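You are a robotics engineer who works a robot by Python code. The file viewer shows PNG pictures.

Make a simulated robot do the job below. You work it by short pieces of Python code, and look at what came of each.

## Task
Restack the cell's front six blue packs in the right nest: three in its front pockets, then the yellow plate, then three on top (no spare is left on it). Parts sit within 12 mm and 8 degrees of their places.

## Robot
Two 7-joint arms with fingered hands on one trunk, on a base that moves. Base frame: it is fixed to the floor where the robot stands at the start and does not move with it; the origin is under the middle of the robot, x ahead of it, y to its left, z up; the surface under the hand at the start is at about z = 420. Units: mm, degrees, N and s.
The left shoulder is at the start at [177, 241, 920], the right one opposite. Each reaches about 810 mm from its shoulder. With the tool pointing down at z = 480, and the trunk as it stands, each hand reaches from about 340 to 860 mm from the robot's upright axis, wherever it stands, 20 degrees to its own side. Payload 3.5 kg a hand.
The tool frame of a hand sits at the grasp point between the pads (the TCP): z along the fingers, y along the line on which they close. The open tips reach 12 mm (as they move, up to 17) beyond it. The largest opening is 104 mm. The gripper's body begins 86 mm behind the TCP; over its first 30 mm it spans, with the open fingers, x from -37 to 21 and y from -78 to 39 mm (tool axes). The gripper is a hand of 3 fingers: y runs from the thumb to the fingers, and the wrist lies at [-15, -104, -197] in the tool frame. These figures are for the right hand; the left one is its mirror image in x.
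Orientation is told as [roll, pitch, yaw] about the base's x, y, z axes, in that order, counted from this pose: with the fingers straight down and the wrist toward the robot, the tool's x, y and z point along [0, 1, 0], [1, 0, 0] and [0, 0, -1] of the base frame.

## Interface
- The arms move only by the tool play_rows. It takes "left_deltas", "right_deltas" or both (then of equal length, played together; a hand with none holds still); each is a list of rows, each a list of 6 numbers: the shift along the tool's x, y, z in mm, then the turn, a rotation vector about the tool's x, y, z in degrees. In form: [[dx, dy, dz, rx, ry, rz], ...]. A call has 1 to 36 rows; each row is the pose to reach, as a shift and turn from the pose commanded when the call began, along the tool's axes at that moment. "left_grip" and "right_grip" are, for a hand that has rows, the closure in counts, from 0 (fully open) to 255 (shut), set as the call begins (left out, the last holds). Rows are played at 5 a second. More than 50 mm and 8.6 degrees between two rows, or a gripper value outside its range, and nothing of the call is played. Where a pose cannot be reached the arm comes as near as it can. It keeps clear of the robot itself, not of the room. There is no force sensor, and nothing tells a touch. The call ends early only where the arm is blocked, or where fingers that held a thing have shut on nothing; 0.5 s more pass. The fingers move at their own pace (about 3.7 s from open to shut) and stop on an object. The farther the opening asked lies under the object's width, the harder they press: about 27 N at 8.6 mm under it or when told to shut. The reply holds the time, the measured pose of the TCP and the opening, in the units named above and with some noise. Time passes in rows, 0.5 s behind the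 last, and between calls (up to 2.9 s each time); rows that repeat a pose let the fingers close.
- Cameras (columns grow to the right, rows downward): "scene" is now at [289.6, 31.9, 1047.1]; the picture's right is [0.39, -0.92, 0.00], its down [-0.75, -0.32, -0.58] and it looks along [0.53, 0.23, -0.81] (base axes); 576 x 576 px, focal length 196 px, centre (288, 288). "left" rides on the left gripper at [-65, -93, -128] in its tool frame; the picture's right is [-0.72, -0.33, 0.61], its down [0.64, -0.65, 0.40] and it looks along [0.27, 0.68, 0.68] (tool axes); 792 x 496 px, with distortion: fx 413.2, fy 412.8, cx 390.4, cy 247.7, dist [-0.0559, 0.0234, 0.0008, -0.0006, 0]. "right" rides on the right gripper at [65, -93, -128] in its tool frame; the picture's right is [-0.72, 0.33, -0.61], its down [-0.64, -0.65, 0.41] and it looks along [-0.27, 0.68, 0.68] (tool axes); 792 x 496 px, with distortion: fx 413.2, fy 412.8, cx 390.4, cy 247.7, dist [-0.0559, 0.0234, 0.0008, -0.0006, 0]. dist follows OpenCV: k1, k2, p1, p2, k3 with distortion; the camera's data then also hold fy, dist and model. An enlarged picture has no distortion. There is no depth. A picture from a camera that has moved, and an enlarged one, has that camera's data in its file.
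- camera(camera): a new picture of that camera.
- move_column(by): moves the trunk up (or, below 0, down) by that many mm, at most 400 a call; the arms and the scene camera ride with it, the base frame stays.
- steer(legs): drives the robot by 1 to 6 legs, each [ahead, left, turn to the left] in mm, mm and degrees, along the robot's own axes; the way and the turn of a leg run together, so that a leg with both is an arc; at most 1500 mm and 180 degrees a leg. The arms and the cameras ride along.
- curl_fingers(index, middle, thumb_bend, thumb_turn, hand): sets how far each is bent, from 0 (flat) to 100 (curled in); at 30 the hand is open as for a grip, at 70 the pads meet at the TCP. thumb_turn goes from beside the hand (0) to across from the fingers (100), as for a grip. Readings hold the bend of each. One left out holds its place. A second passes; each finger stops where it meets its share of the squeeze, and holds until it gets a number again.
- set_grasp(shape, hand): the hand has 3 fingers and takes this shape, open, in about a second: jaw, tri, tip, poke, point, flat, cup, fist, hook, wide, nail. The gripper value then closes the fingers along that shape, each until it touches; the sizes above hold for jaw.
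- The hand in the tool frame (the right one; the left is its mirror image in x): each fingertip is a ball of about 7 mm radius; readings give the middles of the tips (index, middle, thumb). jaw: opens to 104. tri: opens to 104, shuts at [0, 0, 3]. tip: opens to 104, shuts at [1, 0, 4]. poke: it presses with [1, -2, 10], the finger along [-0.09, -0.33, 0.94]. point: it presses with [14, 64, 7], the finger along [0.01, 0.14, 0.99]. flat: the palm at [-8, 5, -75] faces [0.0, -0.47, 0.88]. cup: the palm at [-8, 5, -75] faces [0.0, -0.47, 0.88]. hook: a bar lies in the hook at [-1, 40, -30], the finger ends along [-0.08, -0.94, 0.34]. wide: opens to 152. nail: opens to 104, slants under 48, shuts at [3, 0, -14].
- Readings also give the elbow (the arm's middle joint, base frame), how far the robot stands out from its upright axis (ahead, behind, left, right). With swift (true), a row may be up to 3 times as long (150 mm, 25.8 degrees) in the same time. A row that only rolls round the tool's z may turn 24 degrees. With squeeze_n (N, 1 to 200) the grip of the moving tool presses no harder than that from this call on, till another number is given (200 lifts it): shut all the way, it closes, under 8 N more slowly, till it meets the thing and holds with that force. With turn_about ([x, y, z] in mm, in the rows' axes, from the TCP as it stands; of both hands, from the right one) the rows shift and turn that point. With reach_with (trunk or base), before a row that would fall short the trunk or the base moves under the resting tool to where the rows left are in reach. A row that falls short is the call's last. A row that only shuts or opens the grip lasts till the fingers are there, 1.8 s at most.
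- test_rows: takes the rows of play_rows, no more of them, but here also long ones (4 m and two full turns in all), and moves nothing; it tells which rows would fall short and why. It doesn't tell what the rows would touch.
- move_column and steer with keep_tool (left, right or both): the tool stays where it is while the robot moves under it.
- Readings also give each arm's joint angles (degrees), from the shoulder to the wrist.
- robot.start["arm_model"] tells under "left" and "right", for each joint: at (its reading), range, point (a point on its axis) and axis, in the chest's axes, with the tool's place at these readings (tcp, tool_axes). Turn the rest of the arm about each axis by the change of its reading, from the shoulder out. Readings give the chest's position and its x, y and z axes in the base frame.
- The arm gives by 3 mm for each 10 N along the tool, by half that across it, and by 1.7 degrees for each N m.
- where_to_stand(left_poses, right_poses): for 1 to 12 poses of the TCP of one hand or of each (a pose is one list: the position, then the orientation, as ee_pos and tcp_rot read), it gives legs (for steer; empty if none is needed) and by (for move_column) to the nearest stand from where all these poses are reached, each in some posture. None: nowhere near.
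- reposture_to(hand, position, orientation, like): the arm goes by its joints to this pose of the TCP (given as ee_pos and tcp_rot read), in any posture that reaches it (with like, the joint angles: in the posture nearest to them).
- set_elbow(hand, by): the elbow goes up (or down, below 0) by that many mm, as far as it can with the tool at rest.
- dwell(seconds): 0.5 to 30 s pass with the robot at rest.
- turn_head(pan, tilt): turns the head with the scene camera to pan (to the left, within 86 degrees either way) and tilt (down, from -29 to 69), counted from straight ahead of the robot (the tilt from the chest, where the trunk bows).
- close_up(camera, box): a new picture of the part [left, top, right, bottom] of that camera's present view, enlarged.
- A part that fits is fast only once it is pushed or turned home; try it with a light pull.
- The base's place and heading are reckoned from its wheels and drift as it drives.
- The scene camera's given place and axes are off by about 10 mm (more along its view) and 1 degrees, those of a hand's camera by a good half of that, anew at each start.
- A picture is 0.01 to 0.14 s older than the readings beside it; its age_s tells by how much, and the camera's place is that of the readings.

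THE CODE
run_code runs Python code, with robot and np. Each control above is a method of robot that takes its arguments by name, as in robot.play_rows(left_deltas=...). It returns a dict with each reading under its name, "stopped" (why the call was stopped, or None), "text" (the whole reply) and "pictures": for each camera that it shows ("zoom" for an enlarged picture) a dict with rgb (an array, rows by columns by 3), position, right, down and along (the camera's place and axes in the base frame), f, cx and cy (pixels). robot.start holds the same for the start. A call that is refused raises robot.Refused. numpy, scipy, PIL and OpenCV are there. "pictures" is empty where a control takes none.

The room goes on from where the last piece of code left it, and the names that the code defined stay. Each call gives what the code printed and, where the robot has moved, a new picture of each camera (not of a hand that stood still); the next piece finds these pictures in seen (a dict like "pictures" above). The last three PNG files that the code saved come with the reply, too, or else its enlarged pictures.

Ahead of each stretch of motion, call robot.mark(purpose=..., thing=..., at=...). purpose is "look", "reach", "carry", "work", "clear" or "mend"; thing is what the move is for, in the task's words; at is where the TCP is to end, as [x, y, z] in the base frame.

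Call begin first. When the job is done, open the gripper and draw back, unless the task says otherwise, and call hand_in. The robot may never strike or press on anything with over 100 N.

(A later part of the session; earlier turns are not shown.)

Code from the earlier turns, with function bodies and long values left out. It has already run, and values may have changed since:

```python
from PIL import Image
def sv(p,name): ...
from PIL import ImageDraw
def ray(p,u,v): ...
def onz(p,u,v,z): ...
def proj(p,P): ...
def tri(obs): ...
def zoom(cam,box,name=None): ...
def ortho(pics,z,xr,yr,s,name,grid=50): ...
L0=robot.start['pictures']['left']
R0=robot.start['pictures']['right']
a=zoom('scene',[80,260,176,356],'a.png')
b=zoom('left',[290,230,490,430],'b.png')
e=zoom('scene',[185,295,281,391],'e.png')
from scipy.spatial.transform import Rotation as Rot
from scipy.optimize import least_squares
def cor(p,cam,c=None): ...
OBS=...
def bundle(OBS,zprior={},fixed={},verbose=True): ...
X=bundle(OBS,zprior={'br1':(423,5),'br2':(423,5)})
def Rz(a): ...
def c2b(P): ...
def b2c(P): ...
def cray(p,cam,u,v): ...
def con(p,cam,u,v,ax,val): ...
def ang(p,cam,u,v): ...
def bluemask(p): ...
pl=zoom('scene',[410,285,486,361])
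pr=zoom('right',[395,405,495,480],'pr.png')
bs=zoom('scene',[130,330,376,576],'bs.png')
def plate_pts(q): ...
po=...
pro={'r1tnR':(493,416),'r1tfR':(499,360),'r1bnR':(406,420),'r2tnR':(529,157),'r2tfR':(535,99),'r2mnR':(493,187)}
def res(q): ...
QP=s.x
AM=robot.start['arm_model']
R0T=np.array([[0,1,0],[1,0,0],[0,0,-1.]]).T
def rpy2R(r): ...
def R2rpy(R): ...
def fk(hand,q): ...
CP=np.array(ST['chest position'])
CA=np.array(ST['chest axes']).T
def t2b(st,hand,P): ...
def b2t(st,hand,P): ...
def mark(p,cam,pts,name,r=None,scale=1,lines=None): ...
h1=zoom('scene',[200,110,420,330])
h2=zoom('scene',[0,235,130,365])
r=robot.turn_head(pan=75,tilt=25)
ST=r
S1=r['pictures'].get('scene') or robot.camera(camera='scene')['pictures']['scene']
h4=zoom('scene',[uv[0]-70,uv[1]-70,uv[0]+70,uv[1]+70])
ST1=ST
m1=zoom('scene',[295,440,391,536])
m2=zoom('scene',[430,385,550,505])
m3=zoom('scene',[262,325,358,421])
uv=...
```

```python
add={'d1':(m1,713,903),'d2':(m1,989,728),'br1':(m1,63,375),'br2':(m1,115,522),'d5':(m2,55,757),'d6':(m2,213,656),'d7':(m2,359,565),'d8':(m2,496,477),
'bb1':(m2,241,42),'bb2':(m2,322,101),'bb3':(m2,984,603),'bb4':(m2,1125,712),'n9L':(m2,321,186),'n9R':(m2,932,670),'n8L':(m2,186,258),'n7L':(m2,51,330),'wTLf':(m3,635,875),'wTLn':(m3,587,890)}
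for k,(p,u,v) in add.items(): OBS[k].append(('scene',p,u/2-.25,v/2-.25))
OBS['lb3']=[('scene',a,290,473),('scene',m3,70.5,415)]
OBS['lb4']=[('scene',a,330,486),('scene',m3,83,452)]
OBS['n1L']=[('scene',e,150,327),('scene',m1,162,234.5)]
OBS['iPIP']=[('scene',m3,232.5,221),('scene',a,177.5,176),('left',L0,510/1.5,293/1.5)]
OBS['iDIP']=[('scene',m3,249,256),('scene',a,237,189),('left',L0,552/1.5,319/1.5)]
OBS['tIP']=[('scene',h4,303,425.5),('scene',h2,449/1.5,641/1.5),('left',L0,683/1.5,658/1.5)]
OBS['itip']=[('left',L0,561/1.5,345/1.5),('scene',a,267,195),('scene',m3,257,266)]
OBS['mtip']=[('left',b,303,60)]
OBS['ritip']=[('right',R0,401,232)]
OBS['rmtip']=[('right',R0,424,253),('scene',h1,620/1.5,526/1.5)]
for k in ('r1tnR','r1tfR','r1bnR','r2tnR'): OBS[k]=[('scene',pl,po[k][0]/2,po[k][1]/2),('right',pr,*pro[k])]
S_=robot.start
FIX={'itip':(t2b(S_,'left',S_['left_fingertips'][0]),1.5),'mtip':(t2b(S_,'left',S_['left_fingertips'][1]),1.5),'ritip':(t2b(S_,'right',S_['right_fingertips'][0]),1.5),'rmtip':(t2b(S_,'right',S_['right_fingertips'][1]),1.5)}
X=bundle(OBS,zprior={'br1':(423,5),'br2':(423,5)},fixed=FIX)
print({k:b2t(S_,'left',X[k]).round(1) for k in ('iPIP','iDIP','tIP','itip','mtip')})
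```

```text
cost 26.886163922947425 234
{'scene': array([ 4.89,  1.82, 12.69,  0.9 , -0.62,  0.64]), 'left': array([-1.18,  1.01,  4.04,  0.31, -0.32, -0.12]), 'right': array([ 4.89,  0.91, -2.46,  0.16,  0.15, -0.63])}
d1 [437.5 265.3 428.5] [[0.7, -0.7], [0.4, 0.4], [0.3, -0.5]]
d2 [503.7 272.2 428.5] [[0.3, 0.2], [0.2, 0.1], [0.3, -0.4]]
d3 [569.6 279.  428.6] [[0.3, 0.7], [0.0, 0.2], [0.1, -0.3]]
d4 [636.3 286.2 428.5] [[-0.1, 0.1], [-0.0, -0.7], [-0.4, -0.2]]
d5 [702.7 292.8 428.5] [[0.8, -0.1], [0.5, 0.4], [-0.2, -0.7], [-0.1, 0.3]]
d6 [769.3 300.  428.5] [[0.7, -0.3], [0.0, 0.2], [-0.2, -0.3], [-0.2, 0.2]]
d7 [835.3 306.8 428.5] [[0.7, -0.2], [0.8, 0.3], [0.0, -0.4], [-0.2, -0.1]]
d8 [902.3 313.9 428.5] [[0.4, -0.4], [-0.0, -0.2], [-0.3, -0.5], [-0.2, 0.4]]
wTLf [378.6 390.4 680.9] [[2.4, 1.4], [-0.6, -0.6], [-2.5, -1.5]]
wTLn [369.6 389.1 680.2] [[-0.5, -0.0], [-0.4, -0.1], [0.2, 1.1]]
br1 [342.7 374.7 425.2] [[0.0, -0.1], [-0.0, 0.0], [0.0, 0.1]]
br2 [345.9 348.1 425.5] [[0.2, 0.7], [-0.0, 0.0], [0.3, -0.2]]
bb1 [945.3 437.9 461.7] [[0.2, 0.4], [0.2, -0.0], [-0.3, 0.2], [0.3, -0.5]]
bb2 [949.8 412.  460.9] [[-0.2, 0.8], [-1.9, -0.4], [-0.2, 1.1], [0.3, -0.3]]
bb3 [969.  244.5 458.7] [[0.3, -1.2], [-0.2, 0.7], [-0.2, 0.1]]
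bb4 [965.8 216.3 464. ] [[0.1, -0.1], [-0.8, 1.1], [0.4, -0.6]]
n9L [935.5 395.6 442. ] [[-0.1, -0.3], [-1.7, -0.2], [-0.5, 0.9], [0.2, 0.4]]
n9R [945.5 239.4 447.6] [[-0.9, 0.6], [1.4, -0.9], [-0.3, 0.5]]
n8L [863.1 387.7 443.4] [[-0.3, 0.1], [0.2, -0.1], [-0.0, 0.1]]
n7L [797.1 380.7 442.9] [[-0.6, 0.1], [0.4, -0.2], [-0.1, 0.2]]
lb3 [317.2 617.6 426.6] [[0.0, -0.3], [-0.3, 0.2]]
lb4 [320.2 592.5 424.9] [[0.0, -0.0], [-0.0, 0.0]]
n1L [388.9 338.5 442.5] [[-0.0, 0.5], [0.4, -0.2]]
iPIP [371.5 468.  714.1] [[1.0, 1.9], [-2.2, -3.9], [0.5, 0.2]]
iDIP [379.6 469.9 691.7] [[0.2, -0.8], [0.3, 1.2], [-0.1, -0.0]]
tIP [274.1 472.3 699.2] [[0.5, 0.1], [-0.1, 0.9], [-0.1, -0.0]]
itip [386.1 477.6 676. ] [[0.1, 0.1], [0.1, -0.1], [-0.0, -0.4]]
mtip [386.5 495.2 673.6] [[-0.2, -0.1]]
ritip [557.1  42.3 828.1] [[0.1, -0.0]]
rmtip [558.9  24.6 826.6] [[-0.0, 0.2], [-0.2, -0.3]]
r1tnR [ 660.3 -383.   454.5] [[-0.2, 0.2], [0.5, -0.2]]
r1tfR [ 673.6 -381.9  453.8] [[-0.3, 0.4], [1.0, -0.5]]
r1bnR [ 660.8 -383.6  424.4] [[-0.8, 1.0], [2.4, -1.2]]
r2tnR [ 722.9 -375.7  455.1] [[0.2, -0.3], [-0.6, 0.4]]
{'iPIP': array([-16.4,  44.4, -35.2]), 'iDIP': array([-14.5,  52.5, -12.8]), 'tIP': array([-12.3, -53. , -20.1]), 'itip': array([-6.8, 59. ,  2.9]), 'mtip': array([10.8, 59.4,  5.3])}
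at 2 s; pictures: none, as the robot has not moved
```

```python
D=np.array([X[f'd{k}'] for k in range(1,9)]); cf=np.polyfit(np.arange(8),D[:,:2],1)
ORG=np.r_[cf[1],0]; YAW=np.degrees(np.arctan2(cf[0][1],cf[0][0])); PIT=np.linalg.norm(cf[0]); print(ORG,YAW,PIT)
LM={k:b2c(v) for k,v in X.items()}
print({k:v.round(1).tolist() for k,v in LM.items()})
s=least_squares(res,QP); print('plate',s.x.round(1),s.cost); QP=s.x
print('robot',b2c([-1.9,-.6,0]))
def cR(pitch=0,yaw=0,roll=0): # tool orientation in cell axes; pitch>0 puts the wrist away from the thumb side
    return Rz(yaw)@Rot.from_euler('y',pitch,degrees=True).as_matrix()@Rot.from_euler('x',roll,degrees=True).as_matrix()@R0T
print(cR(28)@[15,-104,-197])
def chest_cell(u,v,hd): return np.array([u,v,0])+Rz(hd)@np.array([161.3,0.8,928.7]), Rz(hd)@CA
def ik(hand,q0,p,R,ch,it=60,pull=0.0,w=None):
    cp,ca=ch; p=ca.T@(np.array(p)-cp); R=ca.T@R; q=np.array(q0,float); rg=np.array(AM[hand]['range'])
    for _ in range(it):
        pp,RR,pts,axs=fk(hand,q); er=np.r_[(p-pp)/300,Rot.from_matrix(R@RR.T).as_rotvec()]
        if np.linalg.norm(er)<1e-4: break
        J=np.vstack([np.cross(axs,pp-pts).T/300,axs.T])
        dq=J.T@np.linalg.solve(J@J.T+1e-3*np.eye(6),er)
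        n=np.abs(dq).max(); dq*=min(1,0.3/n)
        q=np.clip(q+np.degrees(dq),rg[:,0],rg[:,1])
    return q,np.linalg.norm(er)
BOX={'wallR':([-54,-118,420],[-45,131,682]),'wallL':([-54,324,420],[-45,575,682]),'glassR':([-220,-830,300],[600,-765,2000]),'bwR':([512,-125,420],[522,131,682]),'bwL':([512,324,420],[522,575,682])}
def boxd(P,b): return np.linalg.norm(np.maximum(0,np.maximum(np.array(b[0])-P,P-np.array(b[1]))),axis=-1)
def body(hand,q,ch,half=37):
    cp,ca=ch; p,R,pts,axs=fk(hand,q); p=ca@p+cp; R=ca@R; pts=pts@ca.T+cp; axs=axs@ca.T; sx=1 if hand=='right' else -1
    S=[('wrist',pts[5]+axs[5]*k,38) for k in (-18,0,18)]
    for t in np.linspace(.15,1,8): S.append(('fore',pts[5]+(pts[3]-pts[5])*t,30+20*t))
    for t in np.linspace(0,1,6): S.append(('upper',pts[3]+(pts[1]-pts[3])*t,55))
    for nm,P,rr in [('cam',(68,-100,-135),17),('cam',(71,-108,-146),18),('cable',(70,-116,-170),6),('flange',(-15,-65,-145),40),('palm',(-8,-35,-108),32),('palm',(-5,10,-88),27),('thumb',(0,-half,3),8.5),('thumb',(0,-(half+27)/2-2,-42),12),('finger',(-11,half+16,-33),9),('finger',(-3,half,5),9)]:
        S.append((nm,p+R@(np.array(P)*[sx,1,1]),rr))
    return S,pts
def clear(hand,q,ch,half=37):
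    S,pts=body(hand,q,ch,half); out={}
    for nm,P,rr in S:
        dd=min(boxd(P,b) for b in BOX.values())-rr; out[nm]=min(out.get(nm,1e9),dd)
    return out,pts
def family(hand,p,R,ch,n=40,seed=0):
    rng=np.random.default_rng(seed); rg=np.array(AM[hand]['range']); out=[]
    for _ in range(n):
        q,er=ik(hand,rng.uniform(rg[:,0],rg[:,1]),p,R,ch)
        if er<1e-3:
            cl,pts=clear(hand,q,ch); out.append((pts[3][2],q.round(0),pts[3].round(0),round(min(cl['fore'],cl['wrist'],cl['upper'])),round(np.minimum(q-rg[:,0],rg[:,1]-q).min())))
    out.sort(key=lambda t:t[0]); return out
for yw in (-90,90):
    print('plate pick yaw',yw)
    for o in family('right',[QP[0],QP[1],441],cR(0,yw),chest_cell(-478,-260,45),30): print(o[1:])
    print('plate place yaw',yw)
    for o in family('right',[PIT,0,497],cR(0,yw),chest_cell(-480,100,0),30): print(o[1:])
```

```text
[437.19534934 265.23164784   0.        ] 5.968989416285338 66.762437158187
{'d1': [0.3, 0.0, 428.5], 'd2': [66.9, 0.0, 428.5], 'd3': [133.1, -0.1, 428.6], 'd4': [200.2, 0.1, 428.5], 'd5': [266.9, -0.2, 428.5], 'd6': [333.9, 0.1, 428.5], 'd7': [400.3, -0.0, 428.5], 'd8': [467.7, 0.0, 428.5], 'wTLf': [-45.2, 130.6, 680.9], 'wTLn': [-54.3, 130.2, 680.2], 'br1': [-82.6, 118.7, 425.2], 'br2': [-82.2, 91.9, 425.5], 'bb1': [523.3, 118.9, 461.7], 'bb2': [525.1, 92.7, 460.9], 'bb3': [526.8, -75.9, 458.7], 'bb4': [520.7, -103.6, 464.0], 'n9L': [509.2, 77.9, 442.0], 'n9R': [502.8, -78.5, 447.6], 'n8L': [436.3, 77.5, 443.4], 'n7L': [369.9, 77.4, 442.9], 'lb3': [-82.7, 362.9, 426.6], 'lb4': [-82.3, 337.7, 424.9], 'n1L': [-40.4, 77.9, 442.5], 'iPIP': [-44.3, 208.5, 714.1], 'iDIP': [-36.0, 209.5, 691.7], 'tIP': [-140.6, 222.9, 699.2], 'itip': [-28.7, 216.5, 676.0], 'mtip': [-26.5, 234.0, 673.6], 'ritip': [96.1, -234.2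, 828.1], 'rmtip': [96.1, -252.0, 826.6], 'r1tnR': [154.5, -667.9, 454.5], 'r1tfR': [167.8, -668.2, 453.8], 'r1bnR': [154.9, -668.5, 424.4], 'r2tnR': [217.5, -667.1, 455.1]}
plate [ 262.3 -611.1    0.   421.8  119.4   56.4    7.3   10.4   27.9   14.5] 315.0965592249331
robot [-464.35859666 -218.72879214    0.        ]
[  0.65934821  15.         222.76571832]
plate pick yaw -90
(array([ 50.,  31.,  82.,  49., -53., -64.,  65.]), array([  18., -358.,  699.]), 183, 47)
(array([  51.,   31.,   82.,   49.,  126.,   64., -115.]), array([  19., -357.,  699.]), 182, 38)
(array([ 30.,  39.,  50.,  49., 164.,  75., -98.]), array([ -13., -425.,  700.]), 206, 0)
(array([ 30.,  39.,  50.,  49., 164.,  75., -98.]), array([ -13., -425.,  700.]), 206, 0)
(array([  55.,   31.,   89.,   49.,  119.,   60., -118.]), array([  28., -346.,  706.]), 176, 45)
(array([ 75.,  35., 119.,  49., -99., -42.,  58.]), array([  72., -322.,  755.]), 181, 28)
(array([  76.,   36.,  121.,   49., -102.,  -41.,   58.]), array([  75., -323.,  760.]), 184, 26)
(array([  76.,   36.,  121.,   49.,   78.,   40., -122.]), array([  75., -323.,  761.]), 184, 26)
(array([  13.,   60.,    4.,   49., -146.,   71.,  -71.]), array([   0., -492.,  769.]), 207, 18)
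(array([  14.,   66.,  -11.,   49., -134.,   67.,  -66.]), array([  13., -496.,  791.]), 207, 30)
(array([  90.,   46.,  147.,   49.,   29.,   27., -105.]), array([  98., -345.,  811.]), 206, 0)
(array([  86.,   74., -138.,   49.,   98.,  -42.,  124.]), array([  74., -450.,  851.]), 208, 9)
(array([  87.,   74., -141.,   49.,  -81.,   42.,  -56.]), array([  75., -448.,  851.]), 208, 6)
plate place yaw -90
(array([  43.,  -21.,  -22.,   79.,  -50., -115.,  103.]), array([-197.,  -20.,  662.]), -38, 0)
(array([ 42., -23., -20.,  79., 128., 114., -78.]), array([-201.,  -13.,  664.]), -38, 0)
(array([ 42., -23., -20.,  79., 128., 114., -78.]), array([-201.,  -13.,  664.]), -38, 0)
(array([  86.,    7.,  -93.,   79.,   52., -114.,  164.]), array([ -40., -150.,  766.]), 27, 1)
(array([ 107.,    0., -124.,   79.,  -98.,   92.,   -6.]), array([  -6., -117.,  855.]), 42, 23)
(array([ 117.,   -9., -140.,   79.,  -82.,   78.,   -6.]), array([ -5., -77., 900.]), 42, 7)
plate pick yaw 90
plate place yaw 90
(array([ 44.,   8., -16.,  92.,  48., -94., -67.]), array([-184., -176.,  643.]), -17, 21)
(array([  43.,  -16.,   11.,   92., -160.,  108.,   90.]), array([-191.,  -61.,  649.]), -36, 4)
(array([  43.,  -19.,   14.,   92., -164.,  109.,   88.]), array([-189.,  -49.,  653.]), -37, 0)
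(array([  52.,   24.,  -37.,   92., -115.,   77.,  123.]), array([-157., -249.,  676.]), 17, 38)
(array([ 67.,  35., -62.,  92.,  79., -60., -51.]), array([-121., -294.,  730.]), 43, 52)
(array([ 120.,   23., -145.,   92.,   -6.,   15.,   79.]), array([ -16., -244.,  916.]), 86, 2)
at 2 s; pictures: none, as the robot has not moved
```

```python
def sweep(hand,q0,p,R,ch,step=8):
    rg=np.array(AM[hand]['range']); q0,er=ik(hand,q0,p,R,ch,it=150)
    if er>1e-3: return []
    outs=[]
    for sg in (1,-1):
        q=q0.copy(); prev=None; o=[]
        for k in range(45):
            pp,RR,pts,axs=fk(hand,q); J=np.vstack([np.cross(axs,pp-pts).T/300,axs.T]); n=np.linalg.svd(J)[2][-1]
            if prev is None: n=n*sg*np.sign(n[2]+1e-9)
            elif n@prev<0: n=-n
            prev=n; qn=q+n*step
            if np.any(qn<rg[:,0]) or np.any(qn>rg[:,1]): break
            q,er=ik(hand,qn,p,R,ch)
            if er>1e-3: break
            o.append(q.copy())
        outs.append(o)
    res_=[]
    for q in outs[1][::-1]+[q0]+outs[0]:
        cl,pts=clear(hand,q,ch); res_.append((q.round(0),pts[3].round(0),round(min(cl['fore'],cl['upper'])),round(cl['wrist']),round(np.minimum(q-rg[:,0],rg[:,1]-q).min())))
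    return res_
ZP=457.3; VL=449.
def gpose(u,v,zc,pitch,s,dy=0):
    R=cR(pitch); return np.array([u,v,zc])-R@np.array([1.5,dy,5+s]),R
KEY={'P3':gpose(2*PIT,VL,ZP,0,12),'P2':gpose(PIT,VL,ZP,22,8),'P1':gpose(0,VL,ZP,29,12),'P4':gpose(3*PIT,VL,ZP,-13,8),'P6':gpose(5*PIT,VL,ZP,-16,8),
'B1':gpose(0,0,ZP,29,12),'B3':gpose(2*PIT,0,ZP,20,12),'T1':gpose(0,0,523,28,8),'T3':gpose(2*PIT,0,523,20,8)}
for stand in [(-480,110,0),(-480,60,-15),(-480,120,-15)]:
    print('STAND',stand); ch=chest_cell(*stand)
    for k,(p,R) in KEY.items():
        sw=sweep('left',[70,50,90,80,-60,-40,30],p,R,ch)
        ok=[o for o in sw if o[2]>=15]
        if not ok: print(k,'none',len(sw),max([o[2] for o in sw],default=None)); continue
        best=max(ok,key=lambda o:min(o[2],o[4]*1.5)); print(k,'elbow z',min(o[1][2] for o in ok),max(o[1][2] for o in ok),best)
    sw=sweep('right',[107,0,-124,79,-98,92,-6],[PIT,0,497],cR(0,-90),ch)
    if sw: print('plate',max(sw,key=lambda o:min(o[2],o[4]*1.5)))
```

```text
STAND (-480, 110, 0)
P3 elbow z 860.0 898.0 (array([ 108.,   55., -131.,   97.,   17.,  -32.,   97.]), array([-116.,  587.,  876.]), 21, 22, 16)
P2 elbow z 805.0 906.0 (array([ 104.,   58., -119.,   96.,   62.,  -42.,   55.]), array([-125.,  593.,  868.]), 38, 42, 28)
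P1 elbow z 856.0 909.0 (array([ 113.,   60., -132.,  104.,   64.,  -43.,   58.]), array([-133.,  602.,  890.]), 22, 6, 15)
P4 elbow z 849.0 878.0 (array([ 104.,   48., -132.,   86.,  -10.,  -32.,  125.]), array([-93., 562., 857.]), 20, 49, 15)
P6 elbow z 755.0 815.0 (array([  93.,   28., -115.,   37.,    8.,   -7.,  104.]), array([-50., 468., 797.]), 44, 172, 32)
B1 elbow z 770.0 881.0 (array([  93.,  -10., -107.,   68.,   64.,  -70.,   88.]), array([-37., 270., 796.]), 25, 3, 13)
B3 none 0 None
T1 elbow z 717.0 939.0 (array([ 88.,  -6., -89.,  79.,  52., -88.,  86.]), array([-41., 289., 778.]), 47, 42, 17)
T3 elbow z 754.0 889.0 (array([ 99., -15., -99.,  47.,  64., -69.,  70.]), array([-32., 245., 830.]), 98, 115, 8)
plate (array([ 107.,    2., -124.,   81.,  -98.,   91.,   -6.]), array([  -5., -116.,  857.]), 63, 42, 23)
STAND (-480, 60, -15)
P3 elbow z 732.0 904.0 (array([  95.,    2.,  120.,   97.,  -24.,  -75., -110.]), array([ 30., 212., 797.]), 42, 23, 25)
P2 elbow z 719.0 925.0 (array([  97.,   87., -117.,   96.,   68.,  -32.,   39.]), array([-133.,  527.,  894.]), 43, 45, 30)
P1 elbow z 738.0 935.0 (array([ 101.,    4.,  123.,  104.,  -57.,  -67., -106.]), array([ 42., 216., 825.]), 37, 4, 24)
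P4 elbow z 727.0 881.0 (array([  89.,    3.,  119.,   87.,   -8.,  -73., -109.]), array([ 18., 218., 771.]), 43, 47, 26)
P6 elbow z 730.0 822.0 (array([ 85.,  13., 108.,  48.,  -9., -47., -94.]), array([ 13., 277., 764.]), 56, 172, 36)
B1 elbow z 743.0 920.0 (array([ 105.,   19., -121.,  101.,   61.,  -61.,  110.]), array([ 50., 245., 848.]), 40, 4, 26)
B3 elbow z 692.0 911.0 (array([ 93.,  22., -99.,  81.,  52., -68.,  86.]), array([ 33., 262., 799.]), 93, 99, 45)
T1 none 4 8
T3 elbow z 687.0 965.0 (array([ 105.,   24., -105.,   90.,   61.,  -70.,   90.]), array([ 50., 270., 854.]), 134, 114, 42)
STAND (-480, 120, -15)
P3 elbow z 745.0 900.0 (array([ 101.,   -5.,  127.,  105.,  -23.,  -70., -115.]), array([ 33., 229., 826.]), 43, 23, 18)
P2 elbow z 730.0 920.0 (array([  93.,   83., -112.,  104.,   56.,  -38.,   55.]), array([-116.,  579.,  885.]), 44, 42, 35)
P1 elbow z 751.0 928.0 (array([ 107.,   -4.,  129.,  111.,  -55.,  -60., -108.]), array([ 42., 233., 853.]), 39, 4, 18)
P4 elbow z 739.0 883.0 (array([  97.,   74., -127.,   94.,  -21.,  -33.,  130.]), array([-79., 555., 869.]), 27, 49, 20)
P6 elbow z 726.0 851.0 (array([  86.,   57., -105.,   59.,  -13.,  -14.,  121.]), array([-29., 495., 819.]), 67, 173, 42)
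B1 elbow z 743.0 917.0 (array([ 105.,    8., -121.,   90.,   68.,  -60.,  109.]), array([ 44., 246., 848.]), 39, 4, 26)
B3 elbow z 695.0 898.0 (array([ 90.,  11., -94.,  69.,  51., -70.,  83.]), array([ 24., 264., 786.]), 83, 99, 34)
T1 elbow z 731.0 984.0 (array([ 103.,   14., -106.,  100.,   65.,  -76.,  107.]), array([ 47., 276., 844.]), 73, 43, 37)
T3 elbow z 693.0 954.0 (array([ 102.,   14., -101.,   78.,   61.,  -72.,   88.]), array([ 46., 274., 840.]), 127, 114, 37)
plate (array([  87.,  -16.,  -97.,   53., -133.,  107.,  -31.]), array([-105., -112.,  778.]), 17, 44, 7)
at 2 s; pictures: none, as the robot has not moved
```

```python
def uz(o1,o2):
    (p,dp),(q,dq)=cray(*o1),cray(*o2); t=np.linalg.solve(np.array([[dp[0],-dq[0]],[dp[2],-dq[2]]]),(q-p)[[0,2]]); return (p+dp*t[0])[[0,2]].round()
print('bar near edge',uz((bs,'scene',200,220),(h4,'scene',200,468)),'bar far edge',uz((bs,'scene',200,177),(h4,'scene',245,465)))
for stand in [(-480,90,-8),(-480,70,-10),(-480,110,-8)]:
    print('STAND',stand); ch=chest_cell(*stand)
    for k,(p,R) in KEY.items():
        sw=sweep('left',[95,60 if p[1]>200 else 10,-110,85,55,-50,70],p,R,ch)
        ok=[o for o in sw if o[2]>=15]
        if not ok: print(k,'none',len(sw),max([o[2] for o in sw],default=None)); continue
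        best=max(ok,key=lambda o:min(o[2],o[4]*1.5)); print(k,'elbow z',min(o[1][2] for o in ok),max(o[1][2] for o in ok),best)
    sw=sweep('right',[107,0,-124,79,-98,92,-6],[PIT,0,497],cR(0,-90),ch)
    if sw: print('plate',max(sw,key=lambda o:min(o[2],o[4]*1.5)))
for o in sweep('right',[50,85,-80,49,-100,50,-55],[262,-611,441],cR(0,-90),chest_cell(-480,-240,33),step=20): print(o)
```

```text
bar near edge [-203.  444.] bar far edge [-167.  517.]
STAND (-480, 90, -8)
P3 elbow z 770.0 899.0 (array([ 107.,   72., -130.,   99.,   12.,  -28.,   97.]), array([-122.,  566.,  883.]), 22, 22, 17)
P2 elbow z 746.0 904.0 (array([ 102.,   74., -119.,   99.,   62.,  -38.,   50.]), array([-129.,  570.,  879.]), 40, 43, 28)
P1 elbow z 859.0 905.0 (array([ 112.,   78., -132.,  107.,   64.,  -41.,   51.]), array([-146.,  580.,  894.]), 22, 7, 15)
P4 elbow z 765.0 881.0 (array([ 102.,   64., -130.,   89.,  -19.,  -30.,  130.]), array([-93., 544., 864.]), 22, 49, 17)
P6 elbow z 744.0 829.0 (array([  90.,   45., -111.,   48.,  -15.,   -8.,  124.]), array([-40., 469., 809.]), 56, 174, 36)
B1 elbow z 752.0 921.0 (array([ 104.,    2., -120.,   86.,   69.,  -61.,  103.]), array([ 19., 252., 843.]), 35, 4, 25)
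B3 elbow z 717.0 888.0 (array([  93.,    3., -100.,   62.,   56.,  -66.,   79.]), array([  3., 252., 797.]), 78, 99, 26)
T1 elbow z 748.0 992.0 (array([ 96.,  10., -98.,  96.,  60., -82.,  99.]), array([ 14., 288., 812.]), 66, 42, 33)
T3 elbow z 709.0 949.0 (array([ 97.,   7., -93.,  72.,  56., -76.,  80.]), array([ 14., 270., 817.]), 102, 114, 30)
plate (array([  95.,  -11., -110.,   62., -114.,  103.,  -18.]), array([ -58., -127.,  807.]), 40, 42, 12)
STAND (-480, 70, -10)
P3 elbow z 870.0 899.0 (array([ 107.,   77., -131.,   98.,   11.,  -23.,   96.]), array([-129.,  547.,  887.]), 22, 22, 16)
P2 elbow z 737.0 904.0 (array([ 101.,   79., -119.,   97.,   65.,  -35.,   44.]), array([-134.,  549.,  885.]), 40, 44, 28)
P1 elbow z 865.0 903.0 (array([ 112.,   83., -132.,  105.,   66.,  -39.,   44.]), array([-156.,  560.,  896.]), 21, 9, 15)
P4 elbow z 756.0 881.0 (array([  85.,   -8.,  109.,   87.,   -4.,  -69., -101.]), array([-14., 217., 756.]), 23, 47, 15)
P6 elbow z 745.0 820.0 (array([  87.,   49., -105.,   46.,  -28.,   -5.,  135.]), array([-43., 452., 806.]), 53, 175, 37)
B1 elbow z 740.0 928.0 (array([ 105.,    9., -121.,   93.,   66.,  -61.,  106.]), array([ 31., 248., 847.]), 37, 4, 26)
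B3 elbow z 701.0 902.0 (array([  94.,   11., -101.,   71.,   55.,  -66.,   82.]), array([ 16., 255., 800.]), 85, 99, 34)
T1 elbow z 750.0 991.0 (array([ 105.,   15., -108.,  102.,   65.,  -74.,  104.]), array([ 33., 276., 850.]), 72, 43, 38)
T3 elbow z 701.0 962.0 (array([100.,  14., -99.,  80.,  59., -73.,  84.]), array([ 29., 271., 834.]), 120, 114, 37)
plate (array([  86.,  -17.,  -96.,   52., -131.,  109.,  -27.]), array([ -89., -123.,  777.]), 20, 43, 6)
STAND (-480, 110, -8)
P3 elbow z 776.0 899.0 (array([ 107.,   70., -131.,  102.,   12.,  -31.,   99.]), array([-113.,  581.,  881.]), 23, 22, 16)
P2 elbow z 751.0 904.0 (array([ 101.,   72., -118.,  101.,   59.,  -40.,   55.]), array([-121.,  585.,  877.]), 41, 42, 29)
P1 elbow z 855.0 904.0 (array([ 111.,   76., -132.,  109.,   61.,  -42.,   56.]), array([-136.,  595.,  892.]), 22, 6, 15)
P4 elbow z 769.0 877.0 (array([ 103.,   62., -132.,   91.,  -17.,  -33.,  129.]), array([-84., 557., 865.]), 25, 49, 15)
P6 elbow z 746.0 841.0 (array([  91.,   45., -110.,   51.,   -6.,  -12.,  115.]), array([-38., 487., 810.]), 58, 173, 37)
B1 elbow z 751.0 916.0 (array([ 104.,   -1., -120.,   82.,   71.,  -61.,  102.]), array([ 15., 253., 840.]), 35, 3, 22)
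B3 elbow z 723.0 879.0 (array([ 90.,  -1., -95.,  56.,  52., -68.,  76.]), array([ -7., 251., 786.]), 69, 99, 22)
T1 elbow z 748.0 986.0 (array([ 96.,   6., -98.,  92.,  60., -82.,  98.]), array([ 12., 288., 811.]), 66, 42, 29)
T3 elbow z 716.0 941.0 (array([ 97.,   3., -93.,  67.,  56., -75.,  79.]), array([ 10., 269., 816.]), 100, 114, 26)
plate (array([  99.,   -8., -114.,   67., -109.,   99.,  -16.]), array([ -51., -123.,  821.]), 46, 42, 15)
(array([  96.,   62., -138.,   49.,  -91.,   50.,  -53.]), array([  59., -483.,  844.]), 227, 209, 9)
(array([  89.,   65., -123.,   49., -100.,   54.,  -54.]), array([  50., -494.,  837.]), 216, 209, 24)
(array([  81.,   66., -107.,   49., -108.,   58.,  -55.]), array([  41., -503.,  828.]), 207, 209, 40)
(array([  72.,   67.,  -91.,   49., -115.,   62.,  -56.]), array([  33., -510.,  818.]), 200, 208, 47)
(array([  63.,   66.,  -75.,   49., -122.,   65.,  -58.]), array([  24., -514.,  808.]), 196, 208, 42)
(array([  55.,   65.,  -59.,   49., -129.,   68.,  -61.]), array([  16., -517.,  796.]), 193, 208, 35)
(array([  48.,   62.,  -43.,   49., -138.,   72.,  -64.]), array([   7., -517.,  782.]), 193, 208, 26)
(array([  43.,   59.,  -28.,   49., -147.,   75.,  -68.]), array([  -2., -514.,  765.]), 196, 207, 17)
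(array([  39.,   54.,  -13.,   49., -157.,   77.,  -73.]), array([ -11., -506.,  748.]), 204, 207, 7)
at 2 s; pictures: none, as the robot has not moved
```

```python
from scipy.spatial.transform import Slerp
CMD={}
def sync(hands=('left','right')):
    for hnd in hands: CMD[hnd]=(np.array(ST[hnd+'_ee_pos'],float),rpy2R(ST[hnd+'_tcp_rot']))
def upd(r):
    global ST; ST=r
    if r.get('stopped'): print('STOPPED:',r['stopped'])
    return r
def rob_cell():
    x,y,hd=ST['robot x, y, heading']; return np.r_[b2c([x,y,0])[:2],hd-YAW]
def leg_to(u,v,hd):
    cu,cv,chd=rob_cell(); th=hd-chd; dsp=Rz(-(chd+th/2))@np.array([u-cu,v-cv,0]); k=1 if abs(th)<1e-3 else np.radians(th/2)/np.sin(np.radians(th/2))
    return [round(float(dsp[0]*k),1),round(float(dsp[1]*k),1),round(float(th),1)]
def ch_now(): return b2c(ST['chest position']),Rz(-YAW)@np.array(ST['chest axes']).T
def show(hnd):
    R=Rz(-YAW)@rpy2R(ST[hnd+'_tcp_rot']); cl,_=clear(hnd,ST[hnd+'_joint angles'],ch_now(),ST[hnd+'_width']/2+7.5)
    print(hnd,'t',ST['time_s'],'cell',b2c(ST[hnd+'_ee_pos']).round(1),R2rpy(R).round(1),'err',((np.array(ST[hnd+'_ee_pos'])-CMD[hnd][0])@Rz(YAW)).round(1),'w',ST[hnd+'_width'],'bend',ST[hnd+'_bend'])
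    print('  tips',ST[hnd+'_fingertips'],'cell',b2c(t2b(ST,hnd,ST[hnd+'_fingertips'])).round(1).tolist())
    print('  q',ST[hnd+'_joint angles'],'elbow',b2c(ST[hnd+'_elbow']).round(),'clear',{k:round(v) for k,v in cl.items()},'chest',ST['chest position'])
leg=leg_to(-480,-240,33); print(leg)
robot.mark(purpose='reach',thing='yellow plate',at=c2b([262,-611,441]).round().tolist())
r=upd(robot.steer(legs=[leg])); print(r['text']); print(rob_cell())
r=upd(robot.turn_head(pan=-60,tilt=50)); sync()
```

```text
[-20.6, -17.4, 39.0]
time_s: 3.9
left_ee_pos: [-63.6, 559.9, 678.2]
left_tcp_rot: [0.0, 0.0, 39.0]
left_width: 103.7
left_shape: jaw
left_bend: [30.0, 30.0, 30.0, 97.0]
left_fingertips: [[-6.3, 58.5, 3.4], [11.2, 60.1, 4.3], [-0.5, -58.7, 1.1]]
left_joint angles: [-37.3, 31.5, 75.5, 137.0, 81.4, -69.7, -11.1]
left_elbow: [-307.9, 280.2, 805.0]
right_ee_pos: [352.6, 320.0, 832.6]
right_tcp_rot: [-0.1, 0.1, 39.1]
right_width: 103.4
right_shape: jaw
right_bend: [30.0, 30.0, 30.0, 97.0]
right_fingertips: [[5.4, 57.8, 2.7], [-11.2, 58.5, 4.5], [0.0, -59.4, 1.7]]
right_joint angles: [136.1, 7.3, -84.3, 115.8, -104.0, 100.3, -73.7]
right_elbow: [503.3, 73.2, 1024.6]
trunk travel left (down, up): [-23.0, 732.0]
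robot x, y, heading: [-9.9, -21.4, 39.0]
stands out: [575.0, 240.0, 541.0, 313.0]
chest position: [111.2, 77.2, 928.0]
chest axes: [[0.6967, 0.5645, -0.4426], [-0.6295, 0.777, 0.0002], [0.344, 0.2785, 0.8967]]
head pan, tilt: [75.0, 25.1]
[-474.47821891 -238.58409988   33.03101058]
at 6 s; pictures: scene, right, left
```

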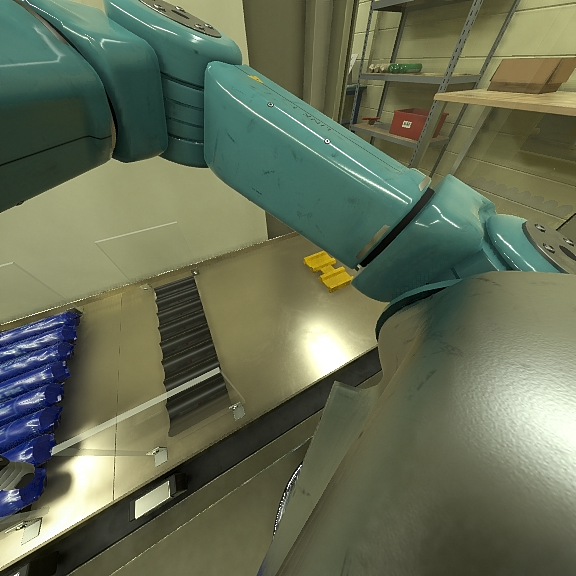

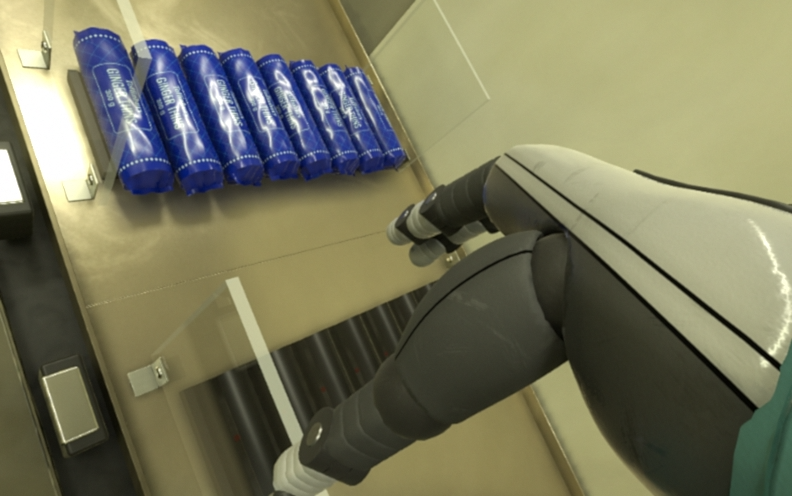

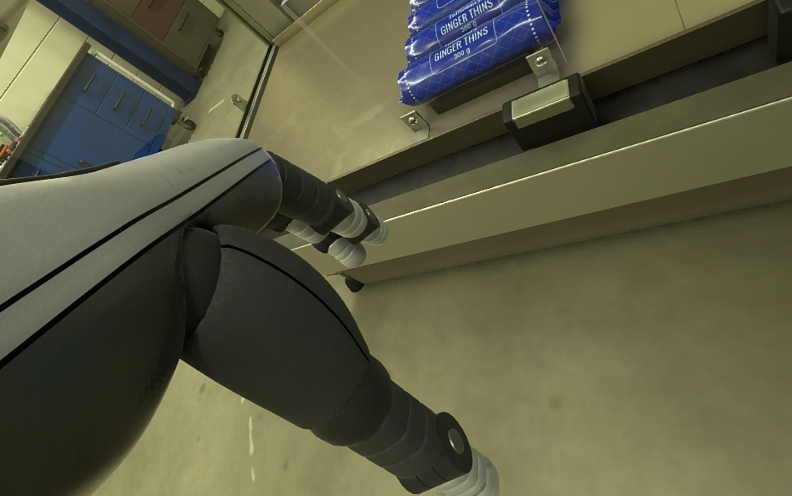

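```python
STA=ST; SA=dict(seen)
n1=zoom('scene',[145,365,255,475]); n2=zoom('scene',[130,262,226,358]); n3=zoom('right',[110,265,410,453])
mark(n1,'scene',list(X.values()),'n1.png',scale=2);mark(n2,'scene',list(X.values()),'n2.png',scale=2);mark(n3,'right',list(X.values()),'n3.png',scale=2)
```

```text
at 6 s; pictures: n1.png, n2.png, n3.png
```

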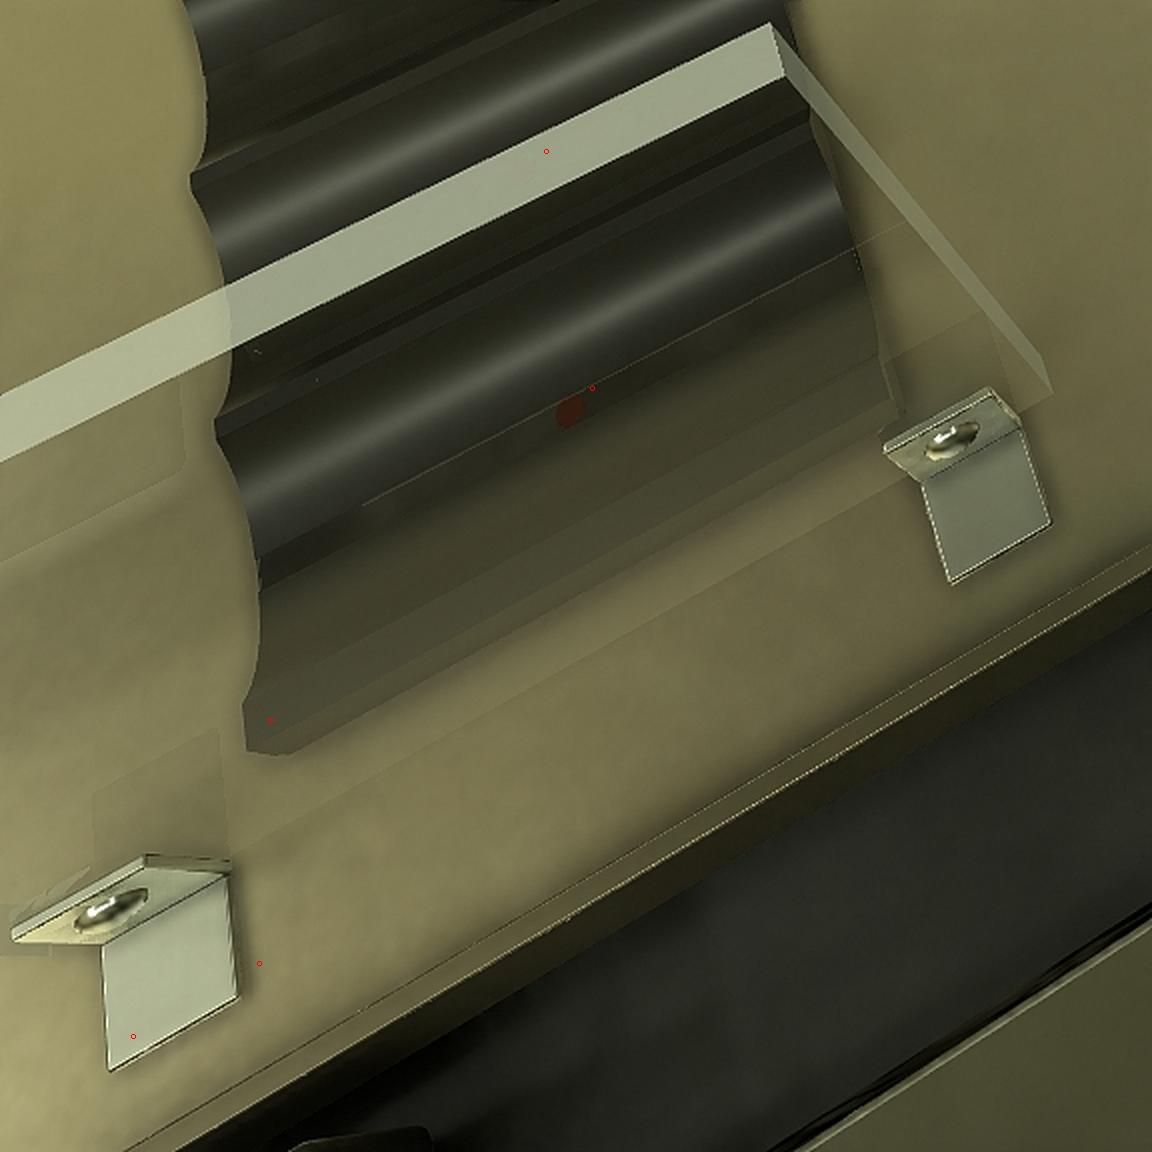

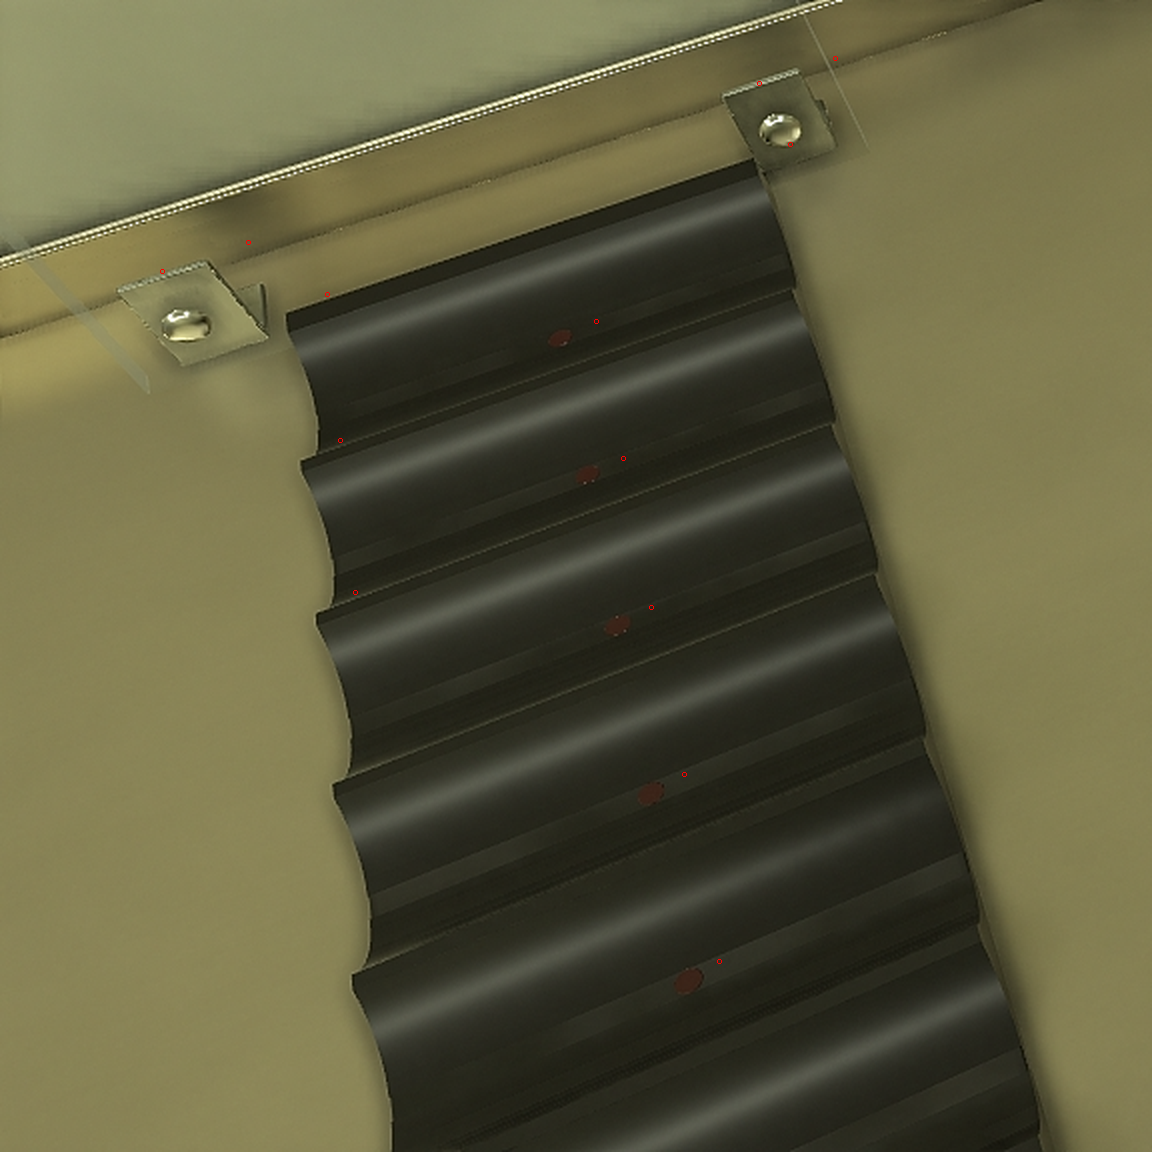

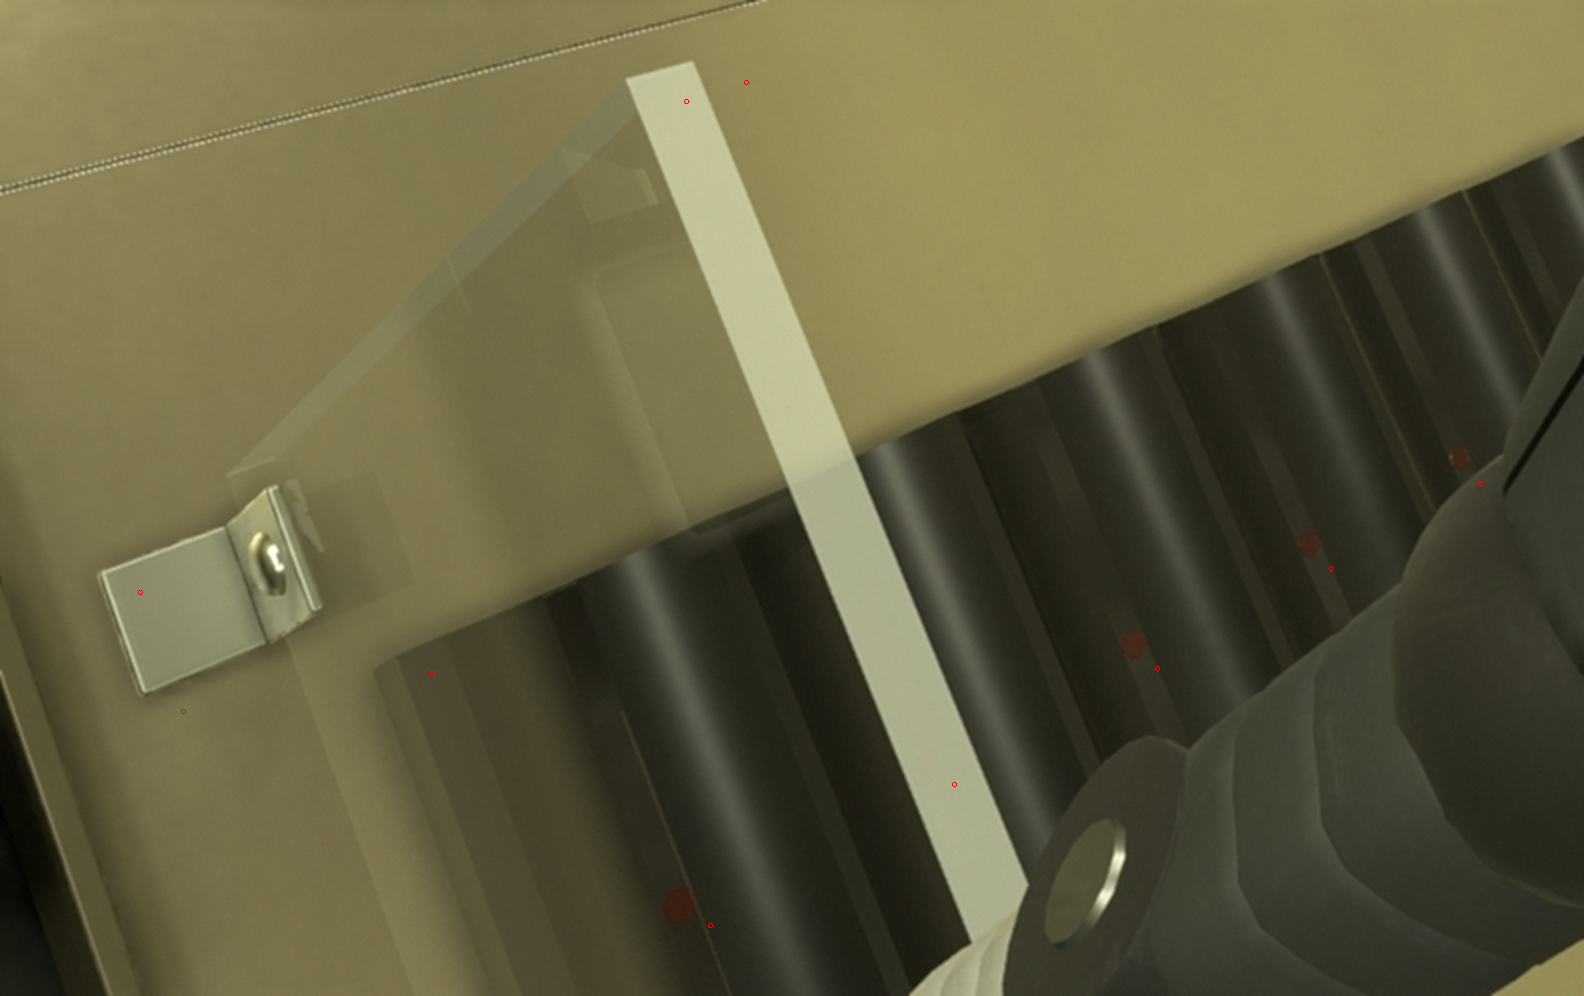

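```python
n4=zoom('scene',[295,238,359,302]); n5=zoom('right',[5,15,315,210]); n6=zoom('left',[380,20,580,146])
mark(n4,'scene',list(plate_pts(QP).values()),'n4.png',scale=2);mark(n5,'right',list(X.values()),'n5.png',scale=2);mark(n6,'left',[X['lb3'],X['lb4']],'n6.png',scale=2)
```

```text
at 6 s; pictures: n4.png, n5.png, n6.png
```

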